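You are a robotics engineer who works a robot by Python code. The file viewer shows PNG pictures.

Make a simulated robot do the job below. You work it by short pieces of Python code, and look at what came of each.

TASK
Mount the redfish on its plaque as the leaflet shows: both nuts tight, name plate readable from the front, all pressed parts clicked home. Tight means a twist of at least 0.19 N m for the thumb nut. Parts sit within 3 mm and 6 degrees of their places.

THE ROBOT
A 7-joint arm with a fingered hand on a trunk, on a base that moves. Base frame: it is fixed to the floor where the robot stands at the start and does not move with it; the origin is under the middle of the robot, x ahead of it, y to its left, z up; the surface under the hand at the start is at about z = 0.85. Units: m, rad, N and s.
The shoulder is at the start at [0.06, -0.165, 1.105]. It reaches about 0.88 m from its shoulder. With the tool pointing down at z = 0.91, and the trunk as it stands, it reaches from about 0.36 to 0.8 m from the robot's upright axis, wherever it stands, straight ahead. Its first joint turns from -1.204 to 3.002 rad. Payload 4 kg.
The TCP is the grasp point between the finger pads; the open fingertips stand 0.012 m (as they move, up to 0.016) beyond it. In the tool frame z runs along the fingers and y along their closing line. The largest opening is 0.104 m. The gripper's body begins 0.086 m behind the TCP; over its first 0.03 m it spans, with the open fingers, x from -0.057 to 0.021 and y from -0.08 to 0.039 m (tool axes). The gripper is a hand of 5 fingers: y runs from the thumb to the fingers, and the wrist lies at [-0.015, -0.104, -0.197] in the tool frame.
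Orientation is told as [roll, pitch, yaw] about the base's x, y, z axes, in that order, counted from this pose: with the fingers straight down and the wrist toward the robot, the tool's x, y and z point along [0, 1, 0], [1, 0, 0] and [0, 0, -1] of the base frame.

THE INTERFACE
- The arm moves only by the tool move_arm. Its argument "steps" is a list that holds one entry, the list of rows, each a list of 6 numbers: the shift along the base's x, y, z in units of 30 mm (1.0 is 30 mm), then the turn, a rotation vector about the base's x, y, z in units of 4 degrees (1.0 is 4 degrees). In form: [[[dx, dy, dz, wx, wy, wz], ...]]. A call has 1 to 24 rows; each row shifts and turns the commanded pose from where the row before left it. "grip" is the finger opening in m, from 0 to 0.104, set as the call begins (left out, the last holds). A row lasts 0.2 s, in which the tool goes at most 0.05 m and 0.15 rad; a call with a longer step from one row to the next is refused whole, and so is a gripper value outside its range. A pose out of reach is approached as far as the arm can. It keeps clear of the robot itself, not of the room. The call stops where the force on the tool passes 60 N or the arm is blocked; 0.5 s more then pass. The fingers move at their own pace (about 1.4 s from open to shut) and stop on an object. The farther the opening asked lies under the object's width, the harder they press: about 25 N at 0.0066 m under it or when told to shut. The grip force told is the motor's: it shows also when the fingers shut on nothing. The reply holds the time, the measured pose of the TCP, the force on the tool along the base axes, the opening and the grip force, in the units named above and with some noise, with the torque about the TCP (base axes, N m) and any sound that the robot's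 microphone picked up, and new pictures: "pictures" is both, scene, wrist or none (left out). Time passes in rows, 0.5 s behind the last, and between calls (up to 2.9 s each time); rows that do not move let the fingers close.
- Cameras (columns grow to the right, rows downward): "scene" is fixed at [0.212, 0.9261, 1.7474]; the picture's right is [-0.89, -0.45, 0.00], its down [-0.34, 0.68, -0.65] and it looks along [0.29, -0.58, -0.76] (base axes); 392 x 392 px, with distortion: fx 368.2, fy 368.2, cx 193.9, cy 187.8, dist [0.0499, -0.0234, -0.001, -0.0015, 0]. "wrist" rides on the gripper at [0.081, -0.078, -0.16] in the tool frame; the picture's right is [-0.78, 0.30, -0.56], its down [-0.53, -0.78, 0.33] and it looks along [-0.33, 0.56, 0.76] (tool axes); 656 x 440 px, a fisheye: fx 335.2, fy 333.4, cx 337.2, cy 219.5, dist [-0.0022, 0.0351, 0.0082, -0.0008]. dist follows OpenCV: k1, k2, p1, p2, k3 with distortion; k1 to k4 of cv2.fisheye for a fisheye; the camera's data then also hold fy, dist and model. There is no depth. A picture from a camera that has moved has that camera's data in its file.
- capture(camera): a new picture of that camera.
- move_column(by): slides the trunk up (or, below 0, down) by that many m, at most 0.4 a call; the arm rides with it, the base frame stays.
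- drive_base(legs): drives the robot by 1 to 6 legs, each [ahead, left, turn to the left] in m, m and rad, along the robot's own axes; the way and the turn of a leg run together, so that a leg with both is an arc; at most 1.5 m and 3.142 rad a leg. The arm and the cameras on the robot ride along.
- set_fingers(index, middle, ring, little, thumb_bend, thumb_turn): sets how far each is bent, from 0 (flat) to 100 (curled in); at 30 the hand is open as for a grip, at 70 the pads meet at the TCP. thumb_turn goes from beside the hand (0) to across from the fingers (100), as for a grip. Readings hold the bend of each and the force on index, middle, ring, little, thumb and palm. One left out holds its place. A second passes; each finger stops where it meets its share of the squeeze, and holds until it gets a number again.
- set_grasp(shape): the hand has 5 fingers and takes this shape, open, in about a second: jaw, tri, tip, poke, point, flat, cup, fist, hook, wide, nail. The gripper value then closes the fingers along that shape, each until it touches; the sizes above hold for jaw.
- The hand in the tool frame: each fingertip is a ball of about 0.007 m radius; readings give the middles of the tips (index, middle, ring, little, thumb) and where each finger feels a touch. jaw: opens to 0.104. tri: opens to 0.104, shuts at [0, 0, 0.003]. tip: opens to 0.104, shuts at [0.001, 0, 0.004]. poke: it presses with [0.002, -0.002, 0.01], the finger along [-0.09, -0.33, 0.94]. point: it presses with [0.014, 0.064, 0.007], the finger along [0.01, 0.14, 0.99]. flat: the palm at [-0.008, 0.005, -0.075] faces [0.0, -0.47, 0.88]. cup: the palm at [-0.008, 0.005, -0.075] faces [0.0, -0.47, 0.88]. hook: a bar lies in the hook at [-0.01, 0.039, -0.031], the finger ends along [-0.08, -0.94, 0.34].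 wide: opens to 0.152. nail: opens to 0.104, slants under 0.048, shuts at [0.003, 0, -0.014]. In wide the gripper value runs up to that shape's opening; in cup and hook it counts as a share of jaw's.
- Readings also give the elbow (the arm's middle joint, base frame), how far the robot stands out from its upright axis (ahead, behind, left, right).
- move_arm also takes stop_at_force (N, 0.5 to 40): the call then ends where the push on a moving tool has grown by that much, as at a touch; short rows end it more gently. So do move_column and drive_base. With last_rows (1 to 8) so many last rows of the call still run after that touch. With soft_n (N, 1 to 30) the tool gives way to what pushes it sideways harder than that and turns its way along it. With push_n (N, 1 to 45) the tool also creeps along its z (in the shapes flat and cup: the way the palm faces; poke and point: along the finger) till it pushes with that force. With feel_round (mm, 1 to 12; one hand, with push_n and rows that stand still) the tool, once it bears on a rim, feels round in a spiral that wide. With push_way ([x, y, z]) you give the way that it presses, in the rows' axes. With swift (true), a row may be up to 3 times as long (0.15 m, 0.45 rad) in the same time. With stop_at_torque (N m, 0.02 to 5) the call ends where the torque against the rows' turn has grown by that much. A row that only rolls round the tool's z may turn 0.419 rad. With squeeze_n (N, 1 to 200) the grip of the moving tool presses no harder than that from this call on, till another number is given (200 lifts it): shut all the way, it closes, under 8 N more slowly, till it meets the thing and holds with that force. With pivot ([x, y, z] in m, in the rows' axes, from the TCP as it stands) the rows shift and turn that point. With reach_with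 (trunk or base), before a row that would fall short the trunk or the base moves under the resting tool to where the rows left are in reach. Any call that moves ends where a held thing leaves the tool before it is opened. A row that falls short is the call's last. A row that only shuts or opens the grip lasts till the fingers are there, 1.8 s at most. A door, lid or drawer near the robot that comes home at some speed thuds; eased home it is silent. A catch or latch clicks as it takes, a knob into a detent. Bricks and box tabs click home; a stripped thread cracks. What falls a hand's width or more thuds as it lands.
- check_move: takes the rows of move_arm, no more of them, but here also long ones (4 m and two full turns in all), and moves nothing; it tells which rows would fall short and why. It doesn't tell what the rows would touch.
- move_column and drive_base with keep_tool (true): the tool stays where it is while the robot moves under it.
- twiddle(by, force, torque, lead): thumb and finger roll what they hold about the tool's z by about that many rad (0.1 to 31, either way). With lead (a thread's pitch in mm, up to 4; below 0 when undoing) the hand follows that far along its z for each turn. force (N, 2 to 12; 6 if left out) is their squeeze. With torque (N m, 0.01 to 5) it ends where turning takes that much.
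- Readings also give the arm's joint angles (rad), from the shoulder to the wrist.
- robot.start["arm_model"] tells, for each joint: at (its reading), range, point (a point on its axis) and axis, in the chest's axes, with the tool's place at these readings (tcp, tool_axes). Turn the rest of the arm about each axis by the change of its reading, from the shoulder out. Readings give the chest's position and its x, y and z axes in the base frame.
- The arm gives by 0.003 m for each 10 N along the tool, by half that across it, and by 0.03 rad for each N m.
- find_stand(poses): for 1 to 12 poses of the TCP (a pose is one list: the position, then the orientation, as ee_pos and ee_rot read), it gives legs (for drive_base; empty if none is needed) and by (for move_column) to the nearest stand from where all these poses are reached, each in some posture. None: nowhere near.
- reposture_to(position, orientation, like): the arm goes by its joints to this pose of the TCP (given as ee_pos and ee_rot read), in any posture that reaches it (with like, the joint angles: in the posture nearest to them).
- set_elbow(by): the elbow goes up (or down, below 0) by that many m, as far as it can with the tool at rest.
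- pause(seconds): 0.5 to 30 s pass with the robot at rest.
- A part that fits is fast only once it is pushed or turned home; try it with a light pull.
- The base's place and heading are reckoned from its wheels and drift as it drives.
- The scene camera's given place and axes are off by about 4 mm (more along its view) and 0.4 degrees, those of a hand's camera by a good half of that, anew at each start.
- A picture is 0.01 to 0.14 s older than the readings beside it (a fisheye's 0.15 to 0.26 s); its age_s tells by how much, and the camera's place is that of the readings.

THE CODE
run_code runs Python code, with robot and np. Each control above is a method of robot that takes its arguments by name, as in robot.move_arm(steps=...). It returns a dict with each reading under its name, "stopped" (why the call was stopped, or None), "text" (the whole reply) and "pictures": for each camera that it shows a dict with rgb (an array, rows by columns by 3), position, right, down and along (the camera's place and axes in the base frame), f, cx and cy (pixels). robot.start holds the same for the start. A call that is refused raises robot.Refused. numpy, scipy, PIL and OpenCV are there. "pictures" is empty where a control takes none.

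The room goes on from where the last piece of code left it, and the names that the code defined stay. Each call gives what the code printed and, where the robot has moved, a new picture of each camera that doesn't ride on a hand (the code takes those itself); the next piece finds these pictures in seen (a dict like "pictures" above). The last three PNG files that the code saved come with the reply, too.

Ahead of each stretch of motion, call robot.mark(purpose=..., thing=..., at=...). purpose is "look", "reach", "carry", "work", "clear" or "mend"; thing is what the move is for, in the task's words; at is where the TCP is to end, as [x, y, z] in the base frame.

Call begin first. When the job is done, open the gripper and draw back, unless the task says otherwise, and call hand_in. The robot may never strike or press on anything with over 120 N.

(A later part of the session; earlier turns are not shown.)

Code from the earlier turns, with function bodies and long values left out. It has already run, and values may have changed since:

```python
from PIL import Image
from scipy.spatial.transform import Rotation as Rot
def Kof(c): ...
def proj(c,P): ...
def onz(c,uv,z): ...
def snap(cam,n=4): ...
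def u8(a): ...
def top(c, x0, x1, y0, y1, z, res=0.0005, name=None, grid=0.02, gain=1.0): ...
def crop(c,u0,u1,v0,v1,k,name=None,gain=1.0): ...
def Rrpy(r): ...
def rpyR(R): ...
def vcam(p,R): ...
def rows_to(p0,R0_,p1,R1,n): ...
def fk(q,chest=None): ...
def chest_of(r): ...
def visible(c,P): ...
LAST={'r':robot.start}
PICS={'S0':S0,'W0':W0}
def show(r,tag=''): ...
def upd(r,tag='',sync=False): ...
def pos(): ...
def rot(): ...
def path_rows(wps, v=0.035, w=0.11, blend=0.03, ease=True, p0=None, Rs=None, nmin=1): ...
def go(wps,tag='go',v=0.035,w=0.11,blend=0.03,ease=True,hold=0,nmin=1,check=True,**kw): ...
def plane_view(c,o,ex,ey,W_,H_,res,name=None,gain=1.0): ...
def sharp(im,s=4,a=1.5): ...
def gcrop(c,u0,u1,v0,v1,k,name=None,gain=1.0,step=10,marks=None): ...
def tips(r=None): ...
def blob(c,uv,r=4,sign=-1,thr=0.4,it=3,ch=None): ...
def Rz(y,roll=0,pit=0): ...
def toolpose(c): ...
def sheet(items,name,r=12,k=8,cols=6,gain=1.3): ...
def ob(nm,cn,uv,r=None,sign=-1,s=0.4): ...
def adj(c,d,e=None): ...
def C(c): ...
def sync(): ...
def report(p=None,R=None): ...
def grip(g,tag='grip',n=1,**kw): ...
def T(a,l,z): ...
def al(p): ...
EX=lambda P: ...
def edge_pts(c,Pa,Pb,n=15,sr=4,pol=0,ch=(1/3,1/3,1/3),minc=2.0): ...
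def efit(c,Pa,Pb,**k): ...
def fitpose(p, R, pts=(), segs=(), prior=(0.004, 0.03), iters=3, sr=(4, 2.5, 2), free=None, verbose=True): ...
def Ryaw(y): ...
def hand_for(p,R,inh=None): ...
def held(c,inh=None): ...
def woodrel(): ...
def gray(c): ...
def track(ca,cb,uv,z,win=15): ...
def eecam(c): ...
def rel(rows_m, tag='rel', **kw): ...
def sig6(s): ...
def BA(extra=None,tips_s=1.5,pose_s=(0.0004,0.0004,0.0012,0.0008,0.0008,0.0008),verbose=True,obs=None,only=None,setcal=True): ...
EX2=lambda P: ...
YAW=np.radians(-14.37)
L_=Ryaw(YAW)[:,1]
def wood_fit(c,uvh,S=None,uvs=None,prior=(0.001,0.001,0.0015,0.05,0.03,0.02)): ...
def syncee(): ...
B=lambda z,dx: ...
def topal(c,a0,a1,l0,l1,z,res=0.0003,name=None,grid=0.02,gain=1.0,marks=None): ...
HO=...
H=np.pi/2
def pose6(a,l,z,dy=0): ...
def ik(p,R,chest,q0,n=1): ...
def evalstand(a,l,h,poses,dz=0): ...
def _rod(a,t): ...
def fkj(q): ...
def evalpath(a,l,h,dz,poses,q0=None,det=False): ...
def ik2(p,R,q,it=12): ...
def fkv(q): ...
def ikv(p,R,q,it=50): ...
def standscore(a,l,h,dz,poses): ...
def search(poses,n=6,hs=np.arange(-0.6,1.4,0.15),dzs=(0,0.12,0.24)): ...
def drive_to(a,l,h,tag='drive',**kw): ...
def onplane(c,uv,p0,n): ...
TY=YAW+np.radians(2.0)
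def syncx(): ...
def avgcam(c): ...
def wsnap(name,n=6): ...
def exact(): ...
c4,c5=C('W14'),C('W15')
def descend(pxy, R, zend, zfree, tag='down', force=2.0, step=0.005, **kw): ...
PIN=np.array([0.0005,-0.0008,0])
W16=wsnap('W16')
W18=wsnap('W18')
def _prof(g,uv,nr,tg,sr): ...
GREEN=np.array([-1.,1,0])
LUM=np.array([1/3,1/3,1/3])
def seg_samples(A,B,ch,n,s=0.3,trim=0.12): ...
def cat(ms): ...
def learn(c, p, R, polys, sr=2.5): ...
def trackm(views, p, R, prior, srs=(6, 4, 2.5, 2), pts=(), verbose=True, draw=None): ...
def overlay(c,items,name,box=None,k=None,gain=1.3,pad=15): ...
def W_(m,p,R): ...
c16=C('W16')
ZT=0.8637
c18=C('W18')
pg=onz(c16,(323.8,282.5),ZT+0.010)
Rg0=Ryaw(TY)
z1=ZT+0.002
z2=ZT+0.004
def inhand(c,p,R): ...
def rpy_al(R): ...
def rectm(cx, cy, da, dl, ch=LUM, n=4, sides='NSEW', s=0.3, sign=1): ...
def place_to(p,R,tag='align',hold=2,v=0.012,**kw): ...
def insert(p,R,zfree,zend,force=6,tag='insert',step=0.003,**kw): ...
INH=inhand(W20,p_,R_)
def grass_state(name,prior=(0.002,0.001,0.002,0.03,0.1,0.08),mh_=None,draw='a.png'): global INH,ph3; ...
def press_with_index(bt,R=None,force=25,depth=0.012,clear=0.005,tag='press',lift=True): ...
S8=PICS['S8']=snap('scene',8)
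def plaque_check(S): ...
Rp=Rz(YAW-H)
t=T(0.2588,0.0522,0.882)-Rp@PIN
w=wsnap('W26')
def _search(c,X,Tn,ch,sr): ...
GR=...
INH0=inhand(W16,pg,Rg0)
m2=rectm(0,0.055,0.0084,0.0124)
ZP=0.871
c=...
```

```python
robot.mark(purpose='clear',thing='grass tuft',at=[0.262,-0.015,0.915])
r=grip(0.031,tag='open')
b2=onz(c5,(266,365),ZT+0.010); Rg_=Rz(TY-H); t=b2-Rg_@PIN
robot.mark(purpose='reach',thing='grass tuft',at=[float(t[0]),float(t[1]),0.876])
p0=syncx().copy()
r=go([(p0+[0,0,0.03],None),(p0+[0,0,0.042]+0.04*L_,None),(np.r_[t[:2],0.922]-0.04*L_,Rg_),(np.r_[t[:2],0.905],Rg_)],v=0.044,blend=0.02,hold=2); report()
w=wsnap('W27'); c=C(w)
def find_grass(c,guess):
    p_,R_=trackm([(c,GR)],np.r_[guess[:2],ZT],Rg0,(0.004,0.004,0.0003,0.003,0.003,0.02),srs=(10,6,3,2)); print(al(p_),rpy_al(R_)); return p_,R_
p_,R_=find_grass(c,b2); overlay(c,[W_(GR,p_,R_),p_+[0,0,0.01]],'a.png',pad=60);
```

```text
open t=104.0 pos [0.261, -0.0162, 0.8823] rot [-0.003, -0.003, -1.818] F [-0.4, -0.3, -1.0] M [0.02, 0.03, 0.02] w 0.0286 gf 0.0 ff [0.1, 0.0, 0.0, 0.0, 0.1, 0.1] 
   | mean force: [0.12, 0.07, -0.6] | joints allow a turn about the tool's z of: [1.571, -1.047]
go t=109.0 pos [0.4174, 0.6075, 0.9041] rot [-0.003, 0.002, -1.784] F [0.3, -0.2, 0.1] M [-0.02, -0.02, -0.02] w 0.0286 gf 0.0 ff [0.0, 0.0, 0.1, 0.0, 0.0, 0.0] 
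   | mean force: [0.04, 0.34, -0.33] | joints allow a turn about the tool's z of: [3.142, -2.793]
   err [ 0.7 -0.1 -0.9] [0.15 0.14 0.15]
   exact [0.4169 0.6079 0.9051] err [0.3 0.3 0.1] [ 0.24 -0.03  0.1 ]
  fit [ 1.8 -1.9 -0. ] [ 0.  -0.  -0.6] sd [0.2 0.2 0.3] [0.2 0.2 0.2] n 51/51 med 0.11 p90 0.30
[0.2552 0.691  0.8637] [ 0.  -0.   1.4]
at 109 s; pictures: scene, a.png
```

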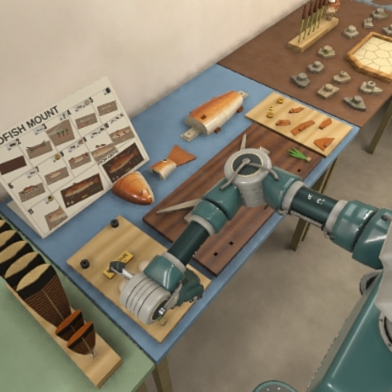

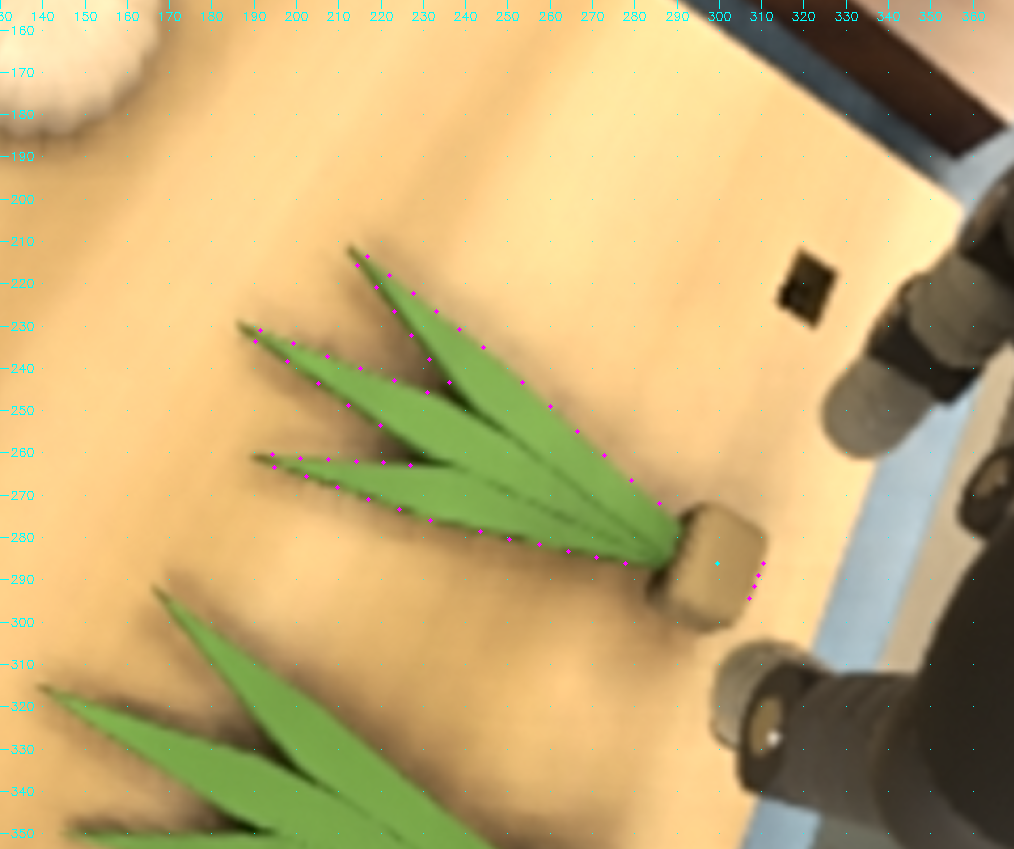

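```python
def pick_grass(p_,R_,name,Rt=None):
    global INH,INH0
    yw=np.arctan2(R_[1,0],R_[0,0]); Rt=Rz(yw-H) if Rt is None else Rt; t=p_+[0,0,0.012]-Rt@PIN; syncx()
    descend(t,Rt,t[2]-0.005,t[2]+0.012,step=0.003,force=1.5)
    w=wsnap(name); q_,Q_=find_grass(C(w),p_); INH0=inhand(w,q_,Q_); print('in hand',INH0[0]*1e3)
    return w
w=pick_grass(p_,R_,'W28')
if np.abs(INH0[0][:2]-PIN[:2]).max()<0.0025:
    r=grip(0.0,squeeze_n=18,n=3); INH=INH0
    hg=T(0.259,0.1073,ZP); p0=syncx().copy(); robot.mark(purpose='carry',thing='grass tuft',at=[float(hg[0]),float(hg[1]),0.883])
    r=go([(p0+[0,0,0.028],None),(p0+[0,0,0.042]-0.04*L_,None),(hg+[0,0,0.05]+0.04*L_,Rp),(hg+[0,0,0.034],Rp)],v=0.042,blend=0.015,hold=2); report()
    w=wsnap('W29'); c=C(w); gcrop(w,150,420,130,420,3.5,'a.png',gain=1.3,marks=proj(c,[hg,hg+0.055*L_,hg-0.055*L_]))
```

```text
down t=111.5 pos [0.4181, 0.604, 0.8754] rot [0.003, -0.001, -1.793] F [-0.2, -1.1, 0.6] M [0.02, -0.01, -0.01] w 0.0326 gf 0.0 ff [0.0, 0.0, 0.1, 0.0, 0.2, 0.0] STOP:stopped in row 10: the force on the tool changed by as much as was asked; the commanded pose now lies on the row's line, as far along as the tool got
   | joints allow a turn about the tool's z of: [3.316, -2.793] | stopped in row 10: the force on the tool changed by as much as was asked; the commanded pose now lies on the row's line, as far along as the tool got
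  fit [-1.3 -0.3  0. ] [-0.  -0.  -0.5] sd [0.2 0.2 0.3] [0.2 0.2 0.2] n 51/51 med 0.10 p90 0.30
[0.2539 0.6906 0.8637] [-0.  -0.   1.5]
in hand [-1.0524 -0.2513 12.1119]
grip t=113.9 pos [0.4185, 0.6044, 0.8765] rot [0.003, -0.001, -1.793] F [0.6, -0.4, -0.4] M [-0.02, 0.01, 0.0] w 0.0101 gf 17.8 ff [17.0, 0.0, 0.1, 0.0, 16.9, 0.0] 
   | mean force: [0.07, -0.02, 0.13] | touch: [[0.0012, 0.0072, 0.0038], -, -, -, [0.0006, -0.0117, 0.0033]] | joints allow a turn about the tool's z of: [3.316, -2.793]
go t=117.6 pos [0.2751, 0.0397, 0.9037] rot [-0.002, -0.001, -1.824] F [0.2, -0.4, 1.1] M [0.02, 0.04, 0.02] w 0.0101 gf 18.5 ff [17.0, 0.1, 0.0, 0.0, 17.0, 0.1] 
   | mean force: [-0.12, -0.55, -0.15] | touch: [[0.0006, 0.0065, 0.0044], -, -, -, [0.0008, -0.011, 0.0024]] | joints allow a turn about the tool's z of: [4.712, -1.396]
   err [-2.4  0.  -1.3] [-0.03  0.13 -0.14]
   exact [0.2759 0.0408 0.9039] err [-1.6  1.2 -1.1] [ 0.09 -0.07 -0.16]
at 118 s; pictures: scene, a.png
```

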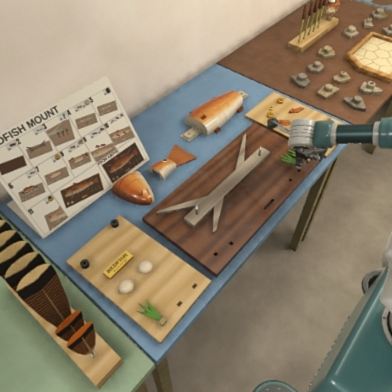

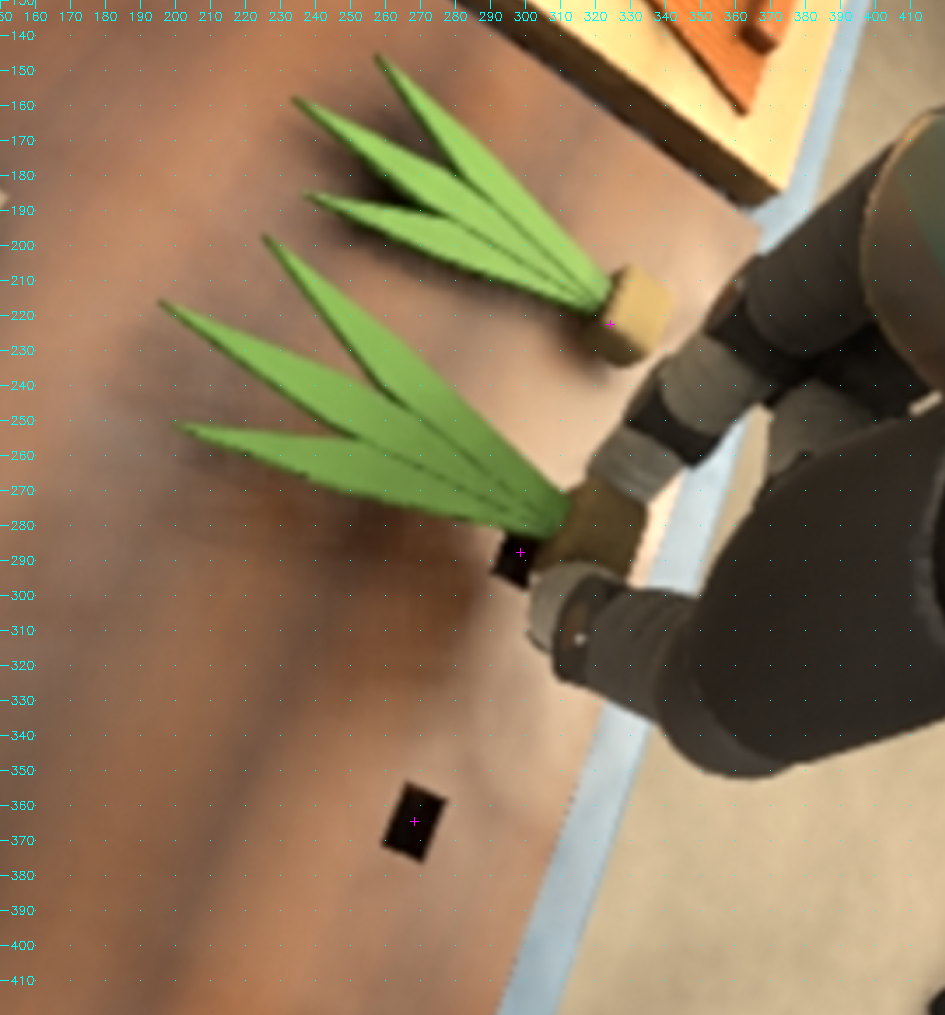

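```python
Rh=Ryaw(YAW); BIAS=T(-0.0005,-0.0003,0)
def gstate(name,hguess,mh_,fresh=True,draw='a.png',zs=0.0003):
    global INH
    w_=wsnap(name) if fresh else PICS[name]; c=C(w_)
    p_,R_=trackm([(c,GR)],*held(w_,INH0),(0.003,0.002,zs,0.02,0.08,0.08),srs=(14,8,4,2.5,2)); INH=inhand(w_,p_,R_)
    h_,_=trackm([(c,mh_)],np.r_[hguess[:2],ZP],Rh,(0.003,0.003,0.0003,0.002,0.002,0.002),srs=(6,2.5,2))
    print('origin-hole',(al(p_-h_-BIAS)*1e3).round(1),rpy_al(R_),al(h_))
    if draw: overlay(c,[W_(GR,p_,R_),W_(mh_,h_,Rh)],draw)
    return p_,R_,h_
p_,R_,h_=gstate('W29',hg,m2,fresh=False,draw=None)
q_,Q_=trackm([(C('W29'),GR)],h_-0.055*L_,Rh,(0.002,0.002,0.0003,0.005,0.02,0.05),srs=(8,4,2.5,2)); print('tuft1',al(q_-h_+0.055*L_)*1e3,rpy_al(Q_))
r=place_to(h_+BIAS+[0,0,0.0105],Rh)
p_,R_,h_=gstate('W30',h_,m2)
```

```text
fit [2.5 1.1 0. ] [ 0.1 -0.3 -1.7] sd [0.3 0.2 0.3] [0.9 1.1 0.5] n 51/51 med 0.10 p90 0.37
  fit [-0.1  0.1 -0. ] [-0. -0. -0.] sd [0.2 0.1 0.3] [0.1 0.1 0.1] n 16/16 med 0.11 p90 0.31
origin-hole [ 0.2  2.3 20.9] [ 0.3 -0.2 -1.8] [0.2589 0.1074 0.871 ]
  fit [-2.   0.1  0.1] [-0.1 -1.2 -4.2] sd [0.3 0.3 0.3] [0.3 0.9 0.7] n 49/51 med 0.31 p90 1.45
tuft1 [-1.9833  0.1004  0.1197] [-0.1 -1.2 -4.2]
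align t=118.7 pos [0.2745, 0.0382, 0.8935] rot [-0.006, -0.011, -1.792] F [0.4, 0.3, 0.1] M [0.02, 0.0, -0.03] w 0.01 gf 18.0 ff [17.2, 0.0, 0.1, 0.1, 17.1, 0.1] 
   | mean force: [0.03, -0.18, -0.06] | touch: [[0.0013, 0.0069, 0.004], -, -, -, [-0.0002, -0.0112, 0.0034]] | joints allow a turn about the tool's z of: [4.712, -1.222]
   err [-0.7 -0.4 -0.1] [-0.4   0.24  0.02]
  fit [2.2 1.2 0. ] [-0.1  0.1 -0.3] sd [0.3 0.2 0.3] [0.9 1.  0.4] n 51/51 med 0.19 p90 0.41
  fit [-1.5 -0.4 -0. ] [-0. -0.  0.] sd [0.2 0.1 0.3] [0.1 0.1 0.1] n 16/16 med 0.02 p90 0.10
origin-hole [ 0.2  0.5 11. ] [-0.5  0.6  1.3] [0.2575 0.107  0.871 ]
at 119 s; pictures: scene, a.png
```

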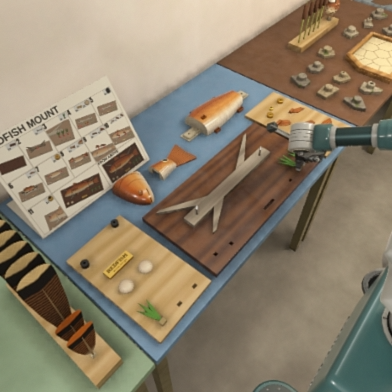

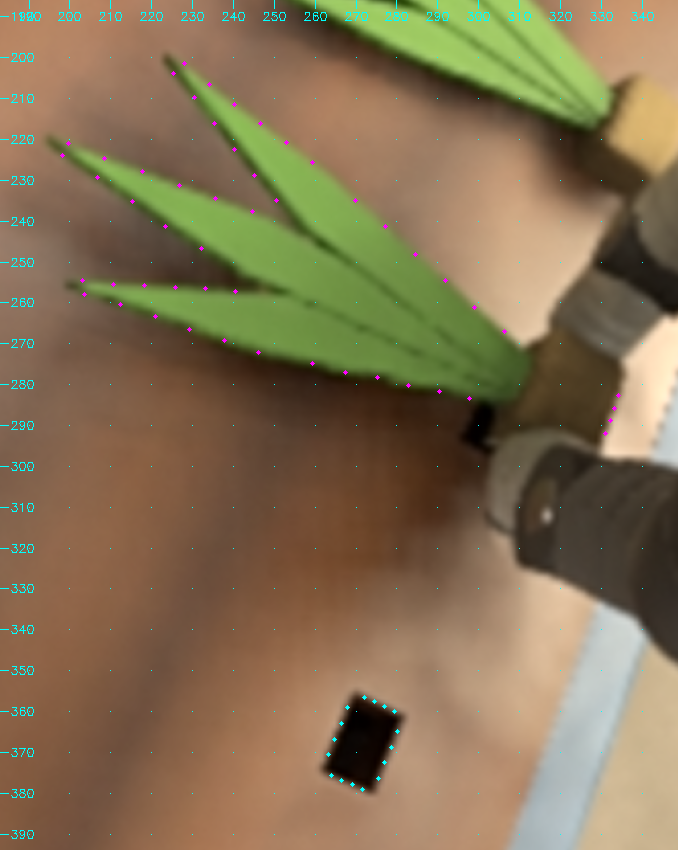

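```python
robot.mark(purpose='work',thing='grass tuft',at=[float(h_[0]),float(h_[1]),0.883])
r=insert(h_+BIAS,Ryaw(YAW+0.005),0.008,-0.009,force=18,step=0.002)
p_,R_,h_=gstate('W31',h_,m2,zs=0.0003)
```

```text
insert t=120.9 pos [0.2749, 0.036, 0.8818] rot [0.013, -0.007, -1.813] F [-2.5, 3.3, 16.3] M [-0.18, 0.0, -0.04] w 0.0098 gf 18.7 ff [28.3, 0.0, 0.1, 0.0, 21.9, 0.0] 
   | touch: [[0.0024, 0.008, 0.0073], -, -, -, [-0.0004, -0.012, 0.0042]] | joints allow a turn about the tool's z of: [4.538, -1.222] | heard: snap
  fit [1.8 1.7 0.1] [-0.3 -1.5 -0. ] sd [0.3 0.2 0.3] [0.9 0.9 0.4] n 51/51 med 0.18 p90 0.43
  fit [ 0.7 -0.  -0. ] [-0. -0. -0.] sd [0.2 0.1 0.3] [0.1 0.1 0.1] n 16/16 med 0.09 p90 0.25
origin-hole [ 0.7 -0.3 -0.7] [-0.5 -2.1  0.5] [0.2581 0.107  0.871 ]
at 121 s; pictures: scene, a.png
```

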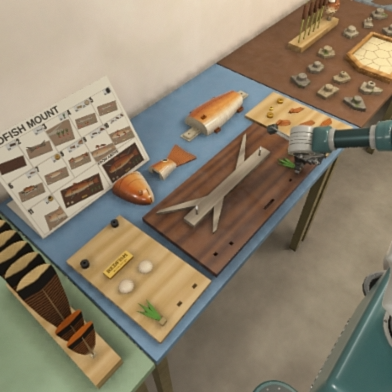

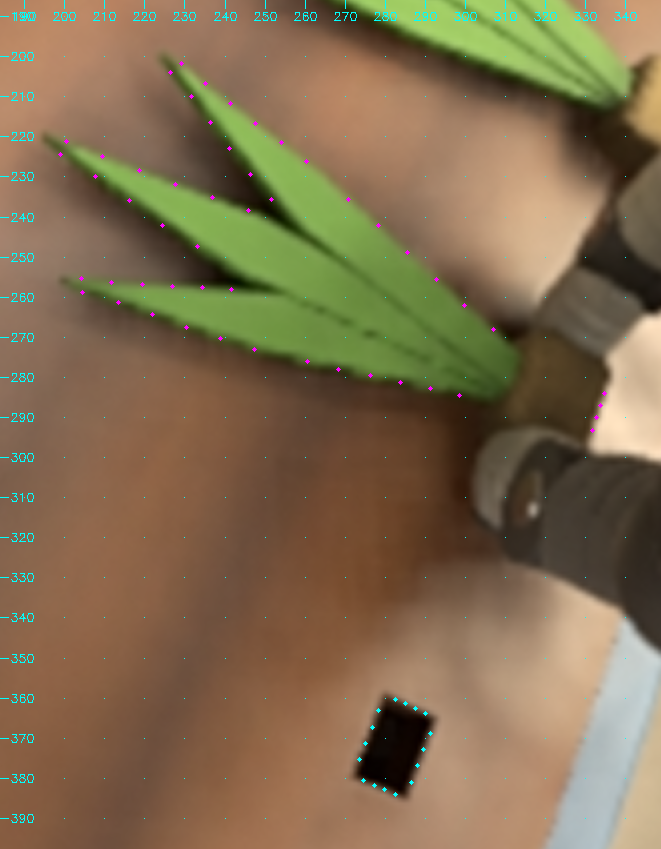

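```python
def release(g,up=0.0,tag='release',n=2):
    # take the press off, then open
    r=rel([(0,0,up/2)]*2+[(0,0,0)]*(n-2),tag=tag,grip=g); syncx(); return r
robot.mark(purpose='clear',thing='grass tuft',at=[0.275,0.036,0.915])
r=release(0.031,up=0.009)
w=wsnap('W32'); c=C(w); h2,_=trackm([(c,m2)],h_,Rh,(0.003,0.003,0.0003,0.002,0.002,0.002),srs=(6,2.5,2))
for k,hh in (('tuft2',h2),('tuft1',h2-0.055*L_)):
    q_,Q_=trackm([(c,GR)],hh,Rh,(0.002,0.002,0.0003,0.005,0.02,0.05),srs=(8,4,2.5,2)); print(k,al(q_-hh)*1e3,rpy_al(Q_))
gcrop(w,150,420,130,420,3.5,'b.png',gain=1.3)
t=T(0.2525,0.7508,0)-Rg_@PIN; p0=syncx().copy()
robot.mark(purpose='reach',thing='grass tuft',at=[float(t[0]),float(t[1]),0.876])
r=go([(p0+[0,0,0.028],None),(p0+[0,0,0.04]+0.04*L_,None),(np.r_[t[:2],0.922]-0.04*L_,Rg_),(np.r_[t[:2],0.905],Rg_)],v=0.044,blend=0.02,hold=2); report()
w=wsnap('W33'); c=C(w); p_,R_=find_grass(c,t); overlay(c,[W_(GR,p_,R_),p_+[0,0,0.01]],'a.png',pad=60);
```

```text
release t=122.6 pos [0.275, 0.0367, 0.8844] rot [0.007, 0.001, -1.811] F [0.4, -0.6, 0.5] M [-0.01, -0.02, 0.02] w 0.0316 gf 0.0 ff [0.0, 0.0, 0.0, 0.0, 0.0, 0.0] 
   | joints allow a turn about the tool's z of: [4.538, -1.222]
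  fit [ 0.7 -0.7 -0. ] [-0.  0.  0.] sd [0.2 0.1 0.3] [0.1 0.1 0.1] n 16/16 med 0.10 p90 0.15
  fit [ 0.2 -0.5  0.1] [-0.2 -3.   0. ] sd [0.2 0.2 0.3] [0.3 0.6 0.3] n 51/51 med 0.21 p90 0.42
tuft2 [ 0.1716 -0.4592  0.1187] [-0.2 -3.   0. ]
  fit [-2.  -0.6  0.1] [-0.1 -1.1 -4.3] sd [0.5 0.3 0.3] [0.3 0.9 0.8] n 38/51 med 0.22 p90 1.63
tuft1 [-1.9825 -0.5508  0.0878] [-0.  -1.1 -4.3]
go t=127.2 pos [0.4324, 0.6634, 0.9049] rot [-0.002, 0.001, -1.786] F [0.5, 0.7, -0.1] M [0.01, -0.01, -0.01] w 0.0308 gf 0.0 ff [0.0, 0.0, 0.1, 0.0, 0.1, 0.1] 
   | mean force: [0.19, 0.03, -0.03] | joints allow a turn about the tool's z of: [3.316, -2.967]
   err [ 2.1 -0.6 -0.1] [0.08 0.1  0.04]
   exact [0.4318 0.6643 0.9049] err [ 1.5  0.4 -0.1] [ 0.07  0.02 -0.03]
  fit [ 0.2  1.1 -0.1] [ 0.   0.  -0.6] sd [0.2 0.2 0.3] [0.2 0.2 0.2] n 51/51 med 0.10 p90 0.29
[0.2522 0.7511 0.8636] [0.  0.  1.4]
at 127 s; pictures: scene, b.png, a.png
```

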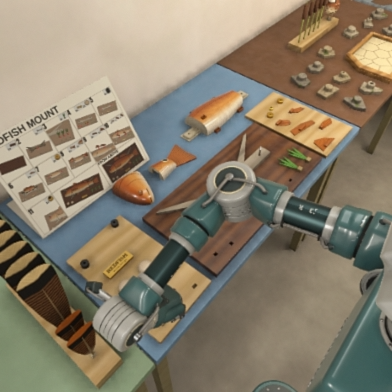

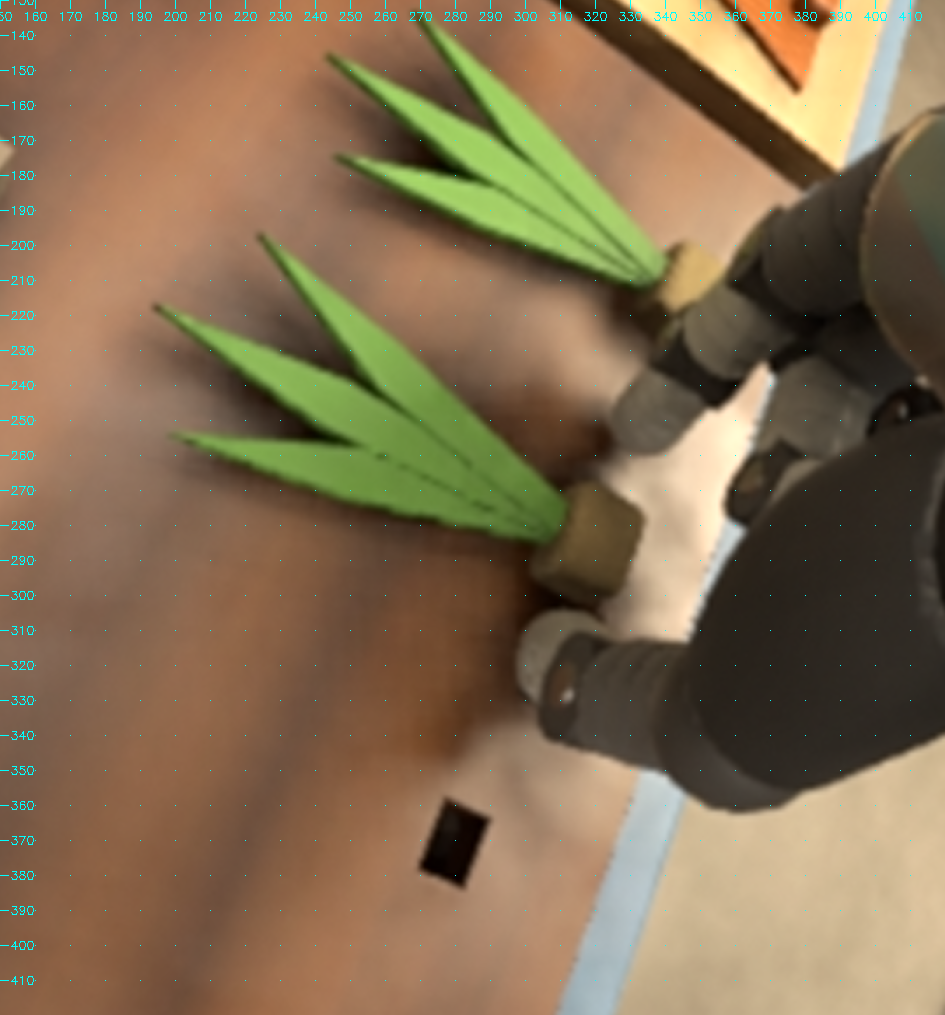

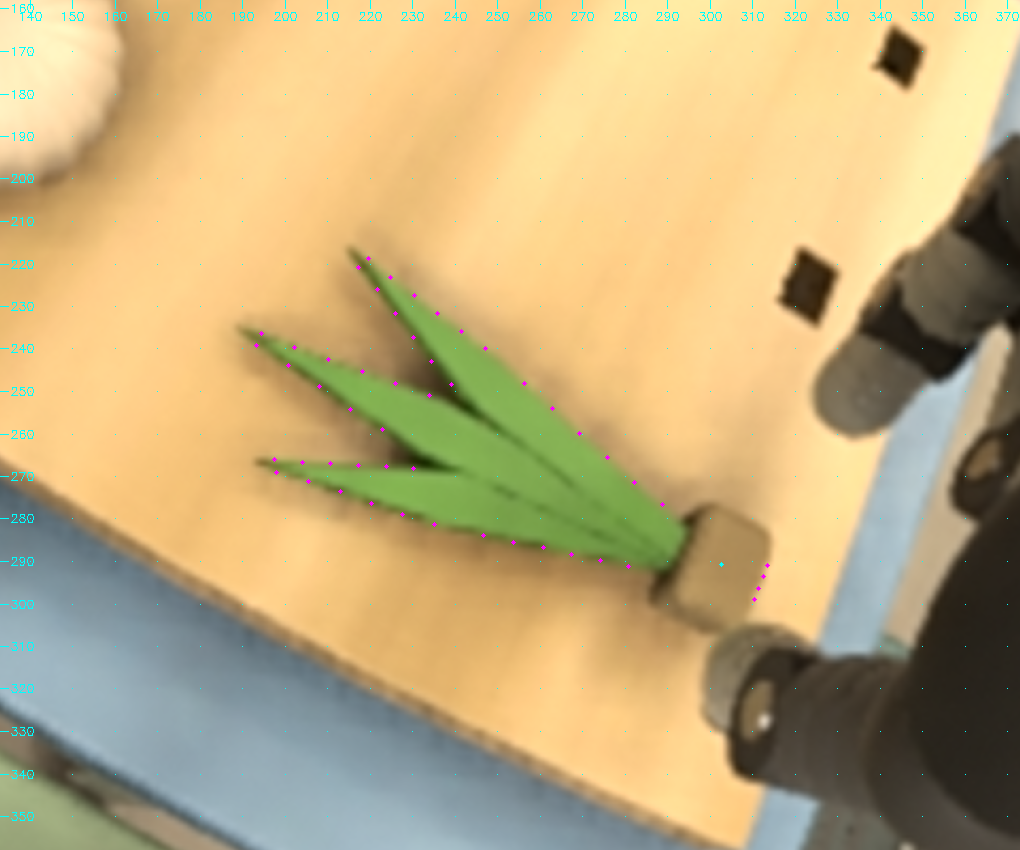

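```python
w=pick_grass(p_,R_,'W34')
assert np.abs(INH0[0][:2]-PIN[:2]).max()<0.0025
r=grip(0.0,squeeze_n=18,n=3); INH=INH0
hg=T(0.2588,0.1622,ZP); p0=syncx().copy(); robot.mark(purpose='carry',thing='grass tuft',at=[float(hg[0]),float(hg[1]),0.883])
r=go([(p0+[0,0,0.028],None),(p0+[0,0,0.042]-0.04*L_,None),(hg+[0,0,0.052]+0.04*L_,Rp),(hg+[0,0,0.042]+0.004*L_,Rp)],v=0.042,blend=0.015,hold=2); report()
w=wsnap('W35'); c=C(w); gcrop(w,150,420,90,380,3.5,'a.png',gain=1.3,marks=proj(c,[hg,hg-0.055*L_]))
```

```text
down t=129.6 pos [0.4295, 0.6642, 0.8751] rot [0.001, -0.004, -1.793] F [0.6, -0.4, 0.8] M [0.01, -0.04, -0.04] w 0.0311 gf 0.1 ff [1.2, 0.0, 0.0, 0.0, 0.3, 0.0] STOP:stopped in row 10: the force on the tool changed by as much as was asked; the commanded pose now lies on the row's line, as far along as the tool got
   | touch: [[0.0028, 0.0255, 0.0119], -, -, -, -] | joints allow a turn about the tool's z of: [3.316, -3.142] | stopped in row 10: the force on the tool changed by as much as was asked; the commanded pose now lies on the row's line, as far along as the tool got
  fit [0.2 0.1 0. ] [-0.  -0.  -0.5] sd [0.2 0.2 0.3] [0.2 0.2 0.2] n 51/51 med 0.10 p90 0.21
[0.2524 0.7512 0.8637] [-0.  -0.   1.5]
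in hand [ 0.6568 -0.2946 11.9177]
grip t=130.9 pos [0.4292, 0.6638, 0.8752] rot [0.001, -0.007, -1.795] F [0.7, -1.2, 1.0] M [-0.01, 0.01, 0.04] w 0.0122 gf 17.5 ff [16.7, 0.0, 0.0, 0.0, 15.5, 0.0] 
   | mean force: [-0.15, -0.67, 2.0] | touch: [[0.0014, 0.0072, 0.0048], -, -, -, [0.0007, -0.0109, 0.0022]] | joints allow a turn about the tool's z of: [3.316, -3.142]
go t=135.5 pos [0.2962, 0.0939, 0.916] rot [0.0, 0.001, -1.818] F [-0.9, 0.5, -0.7] M [-0.01, 0.01, 0.05] w 0.0111 gf 18.3 ff [17.2, 0.0, 0.0, 0.0, 17.2, 0.0] 
   | mean force: [0.12, -0.06, -0.03] | touch: [[0.0013, 0.008, 0.004], -, -, -, [-0.0001, -0.0101, 0.0028]] | joints allow a turn about the tool's z of: [4.538, -1.396]
   err [ 4.2 -2.9  3. ] [ 0.06 -0.01  0.21]
   exact [0.2962 0.095  0.9154] err [ 4.2 -1.8  2.4] [ 0.01 -0.02  0.1 ]
at 136 s; pictures: scene, a.png
```

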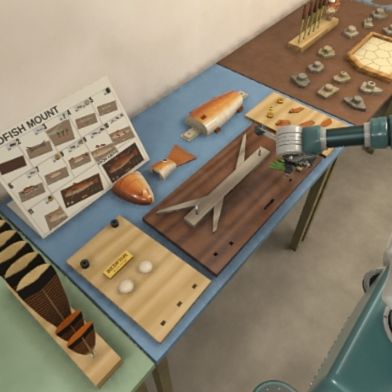

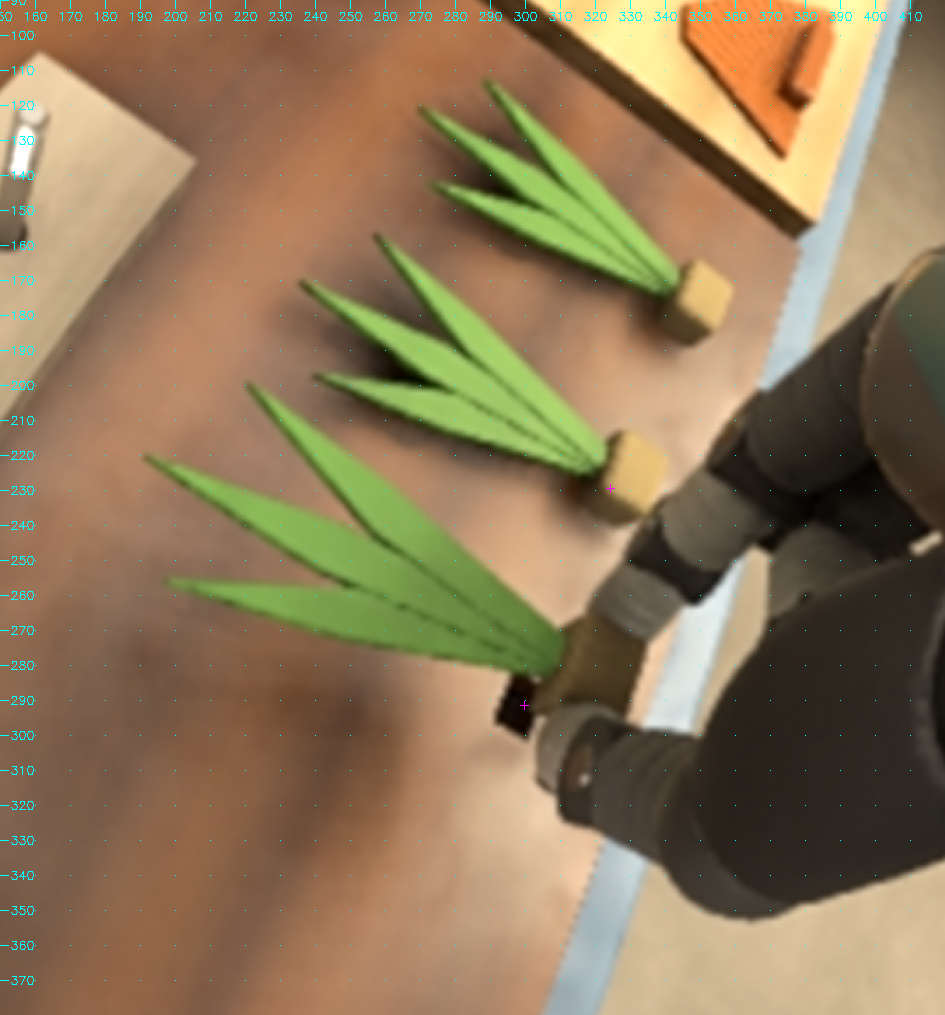

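```python
mNW=rectm(0,0,0.0084,0.0124,sides='NW',n=4)
p_,R_,h_=gstate('W35',hg,mNW,fresh=False,draw=None); c=C('W35')
Rs=Rh@Rot.from_euler('y',np.radians(-2.5)).as_matrix()
def seated(c,hh): return trackm([(c,GR)],hh,Rs,(0.003,0.003,0.0003,0.003,0.004,0.04),srs=(8,4,2.5,2))
q1,Q1=seated(c,h_-0.11*L_); q2,Q2=seated(c,h_-0.055*L_); print(al(q1-h_)*1e3,rpy_al(Q1),al(q2-h_)*1e3,rpy_al(Q2)); d2=h_-q2
topal(c,0.235,0.35,0.02,0.15,0.874,res=0.00015,name='b.png',grid=0.01)
r=place_to(h_+BIAS+[0,0,0.0105],Rs)
p_,R_,h_=gstate('W36',h_,rectm(0,0,0.0084,0.0124,sides='NW',n=4)); c=C('W36')
q2,Q2=seated(c,h_-0.055*L_); print('by neighbour',(al(p_-(q2+d2)-BIAS)*1e3).round(1))
```

```text
fit [ 1.5  0.7 -0. ] [ 0.1 -0.2  1. ] sd [0.3 0.2 0.3] [0.9 1.  0.4] n 51/51 med 0.10 p90 0.36
  fit [ 0.6  0.  -0. ] [-0. -0. -0.] sd [0.2 0.2 0.3] [0.1 0.1 0.1] n 8/8 med 0.05 p90 0.13
origin-hole [ 6.6  4.6 32.5] [ 0.4 -0.   1.1] [0.2594 0.1622 0.871 ]
  fit [-2.4 -0.5  0.1] [-0.  -0.  -3.5] sd [0.4 0.5 0.3] [0.2 0.2 0.4] n 41/51 med 0.24 p90 1.60
  fit [-0.3 -0.5  0.1] [-0.1 -0.1 -0.3] sd [0.3 0.3 0.3] [0.2 0.2 0.3] n 48/51 med 0.40 p90 0.71
[  -2.4271 -110.5029   -0.0489] [ 0.1 -2.5 -3.5] [ -0.2749 -55.5395   0.1369] [-0.1 -2.6 -0.3]
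align t=136.9 pos [0.2856, 0.0943, 0.8918] rot [0.036, -0.005, -1.841] F [-0.3, -0.8, 1.2] M [0.0, 0.05, 0.05] w 0.0111 gf 18.2 ff [17.2, 0.0, 0.0, 0.0, 17.2, 0.0] 
   | mean force: [0.18, 0.1, 0.11] | touch: [[0.0015, 0.008, 0.0044], -, -, -, [0.0001, -0.01, 0.0037]] | joints allow a turn about the tool's z of: [4.363, -1.396]
   err [-2.6  1.9 -1.6] [ 0.13  0.39 -0.1 ]
  fit [1.5 0.8 0. ] [-0.1 -0.1  0.8] sd [0.3 0.2 0.3] [0.9 1.  0.4] n 51/51 med 0.11 p90 0.39
  fit [-1.   0.9 -0. ] [-0. -0. -0.] sd [0.2 0.2 0.3] [0.1 0.1 0.1] n 7/8 med 0.26 p90 0.91
origin-hole [-3.   0.8  9.4] [-0.2 -1.9 -0.4] [0.2585 0.1631 0.871 ]
  fit [-0.  -0.2  0.1] [-0.1 -0.1 -0.6] sd [0.2 0.4 0.3] [0.2 0.2 0.3] n 50/51 med 0.51 p90 1.13
by neighbour [-3.2  0.5  9.5]
at 137 s; pictures: scene, b.png, a.png
```

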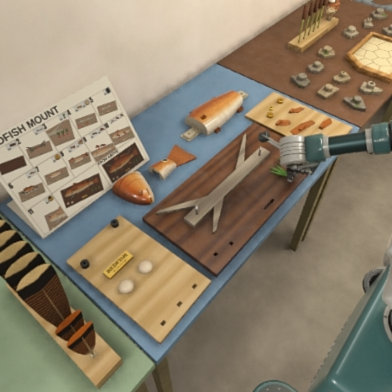

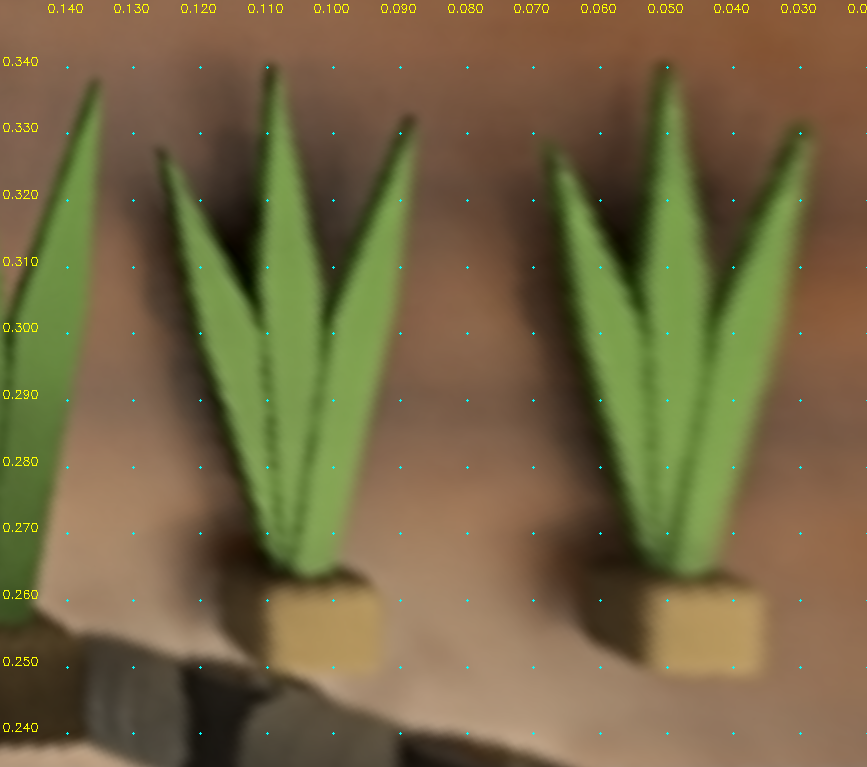

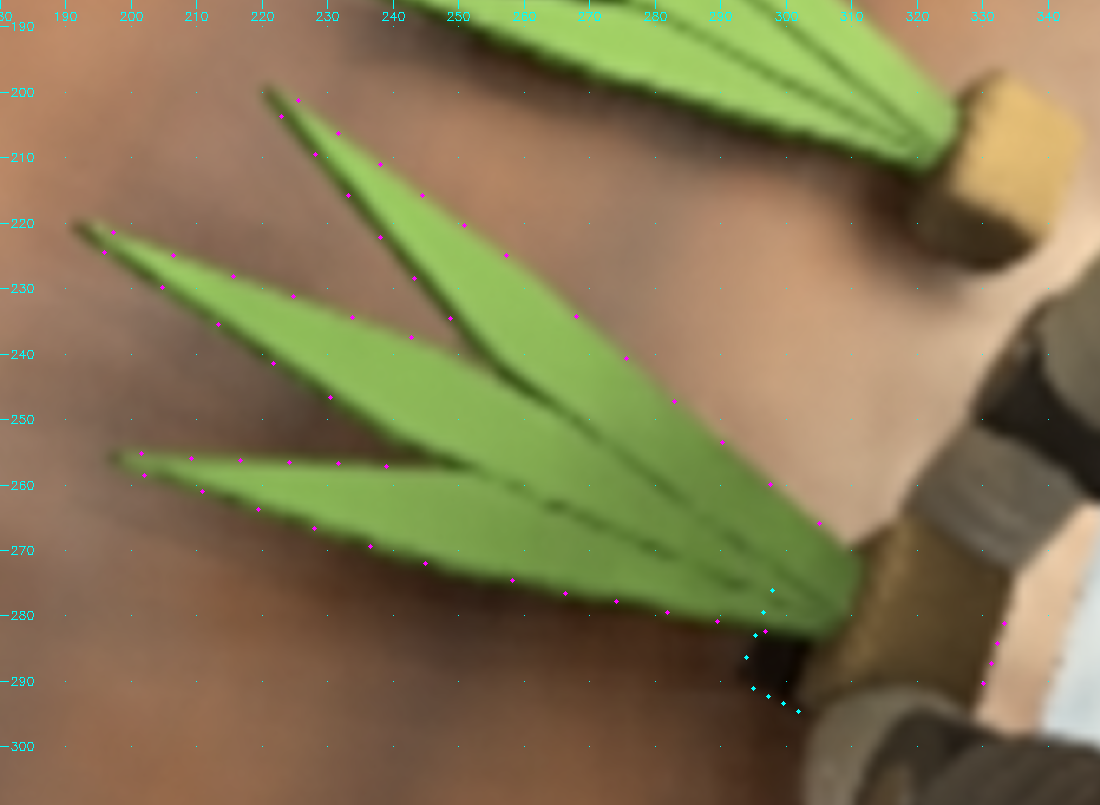

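```python
r=place_to(h_+BIAS+[0,0,0.0092],Rs,hold=1)
p_,R_,h_=gstate('W37',h_,mNW); c=C('W37'); q2,Q2=seated(c,h_-0.055*L_); e=al(p_-(q2+d2)-BIAS)*1e3; print('by neighbour',e.round(1))
if np.abs(e[:2]).max()<1.5:
    h_=q2+d2; h_[2]=ZP; robot.mark(purpose='work',thing='grass tuft',at=[float(h_[0]),float(h_[1]),0.883])
    r=insert(h_+BIAS,Rs,0.008,-0.009,force=18,step=0.002)
    w=wsnap('W38'); gcrop(w,180,400,170,400,4,'a.png',gain=1.5)
```

```text
align t=137.6 pos [0.2874, 0.0907, 0.8918] rot [0.049, -0.002, -1.829] F [0.1, 0.0, 0.2] M [-0.01, -0.03, 0.01] w 0.0111 gf 18.2 ff [17.2, 0.0, 0.0, 0.0, 17.1, 0.0] 
   | touch: [[0.0016, 0.0078, 0.0039], -, -, -, [0.0009, -0.0104, 0.003]] | joints allow a turn about the tool's z of: [4.363, -1.396]
   err [-0.  -2.7 -0.2] [-0.12 -0.23  0.4 ]
  fit [1.5 0.8 0. ] [-0.1 -0.2  0.9] sd [0.3 0.2 0.3] [0.9 1.  0.4] n 51/51 med 0.11 p90 0.39
  fit [ 1.3 -1.8  0. ] [-0. -0. -0.] sd [0.2 0.2 0.3] [0.1 0.1 0.1] n 6/8 med 0.23 p90 0.42
origin-hole [-1.2  0.5  8.6] [ 0.  -2.7  0.2] [0.2597 0.1613 0.871 ]
  fit [-0.2 -1.   0.1] [-0.1 -0.1 -0.6] sd [0.3 0.4 0.3] [0.2 0.2 0.3] n 46/51 med 0.47 p90 1.15
by neighbour [-1.3  1.   8.6]
insert t=139.8 pos [0.2882, 0.0904, 0.8833] rot [0.055, -0.011, -1.841] F [-3.1, 2.2, 16.0] M [-0.21, 0.03, -0.07] w 0.0095 gf 18.0 ff [27.8, 0.1, 0.0, 0.1, 22.8, 0.0] 
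   | touch: [[0.0017, 0.0116, 0.0095], -, -, -, [0.0002, -0.0125, 0.0045]] | joints allow a turn about the tool's z of: [4.363, -1.396] | heard: snap
at 140 s; pictures: scene, a.png
```

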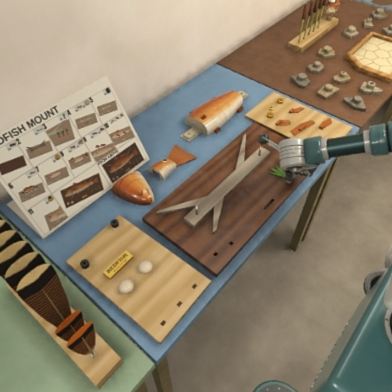

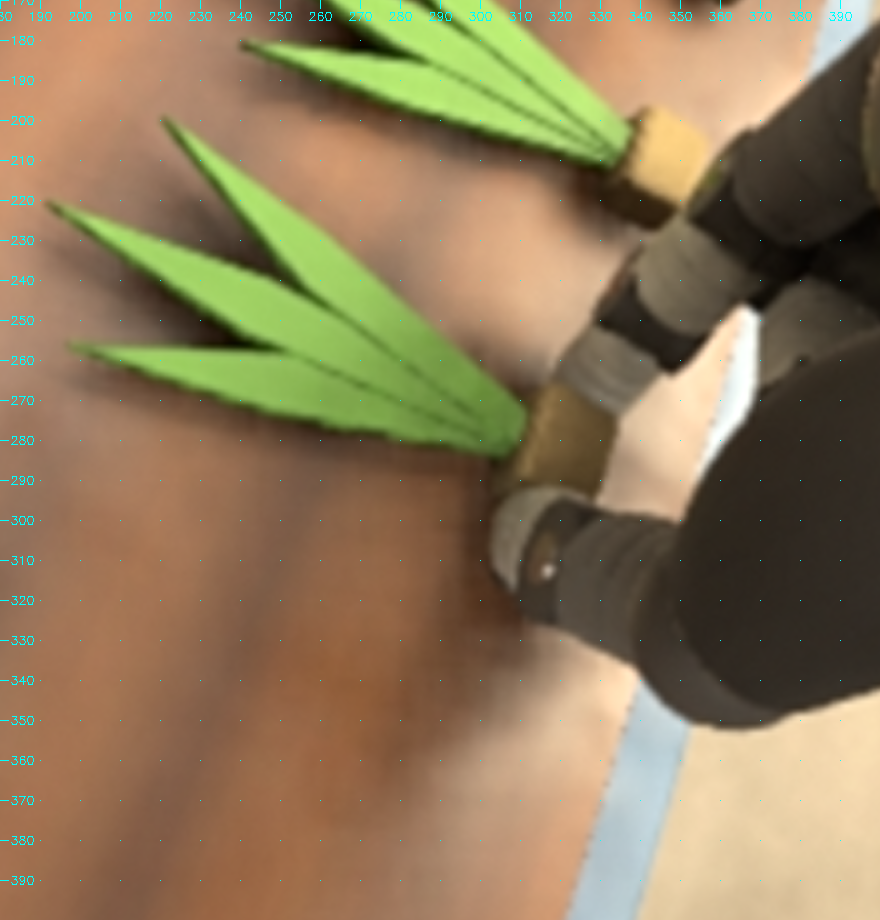

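```python
robot.mark(purpose='clear',thing='grass tuft',at=[0.288,0.09,0.92])
r=release(0.031,up=0.009)
for nm,f in (('W27','a.png'),('W33','b.png')):
    gcrop(PICS[nm],0,240,0,280,4,f,gain=1.0)
im=np.hstack([topal(C(k),0.35,0.48,0.64,0.79,0.868,res=0.0003) for k in ('W14','W27','W33')]); Image.fromarray(im).save('c.png')
```

```text
release t=140.7 pos [0.2883, 0.0897, 0.883] rot [0.048, -0.001, -1.838] F [-0.2, 0.2, -0.3] M [0.0, 0.01, 0.02] w 0.0185 gf 0.1 ff [0.0, 0.1, 0.0, 0.0, 0.0, 0.0] 
   | joints allow a turn about the tool's z of: [4.363, -1.396]
at 141 s; pictures: scene, a.png, b.png, c.png
```

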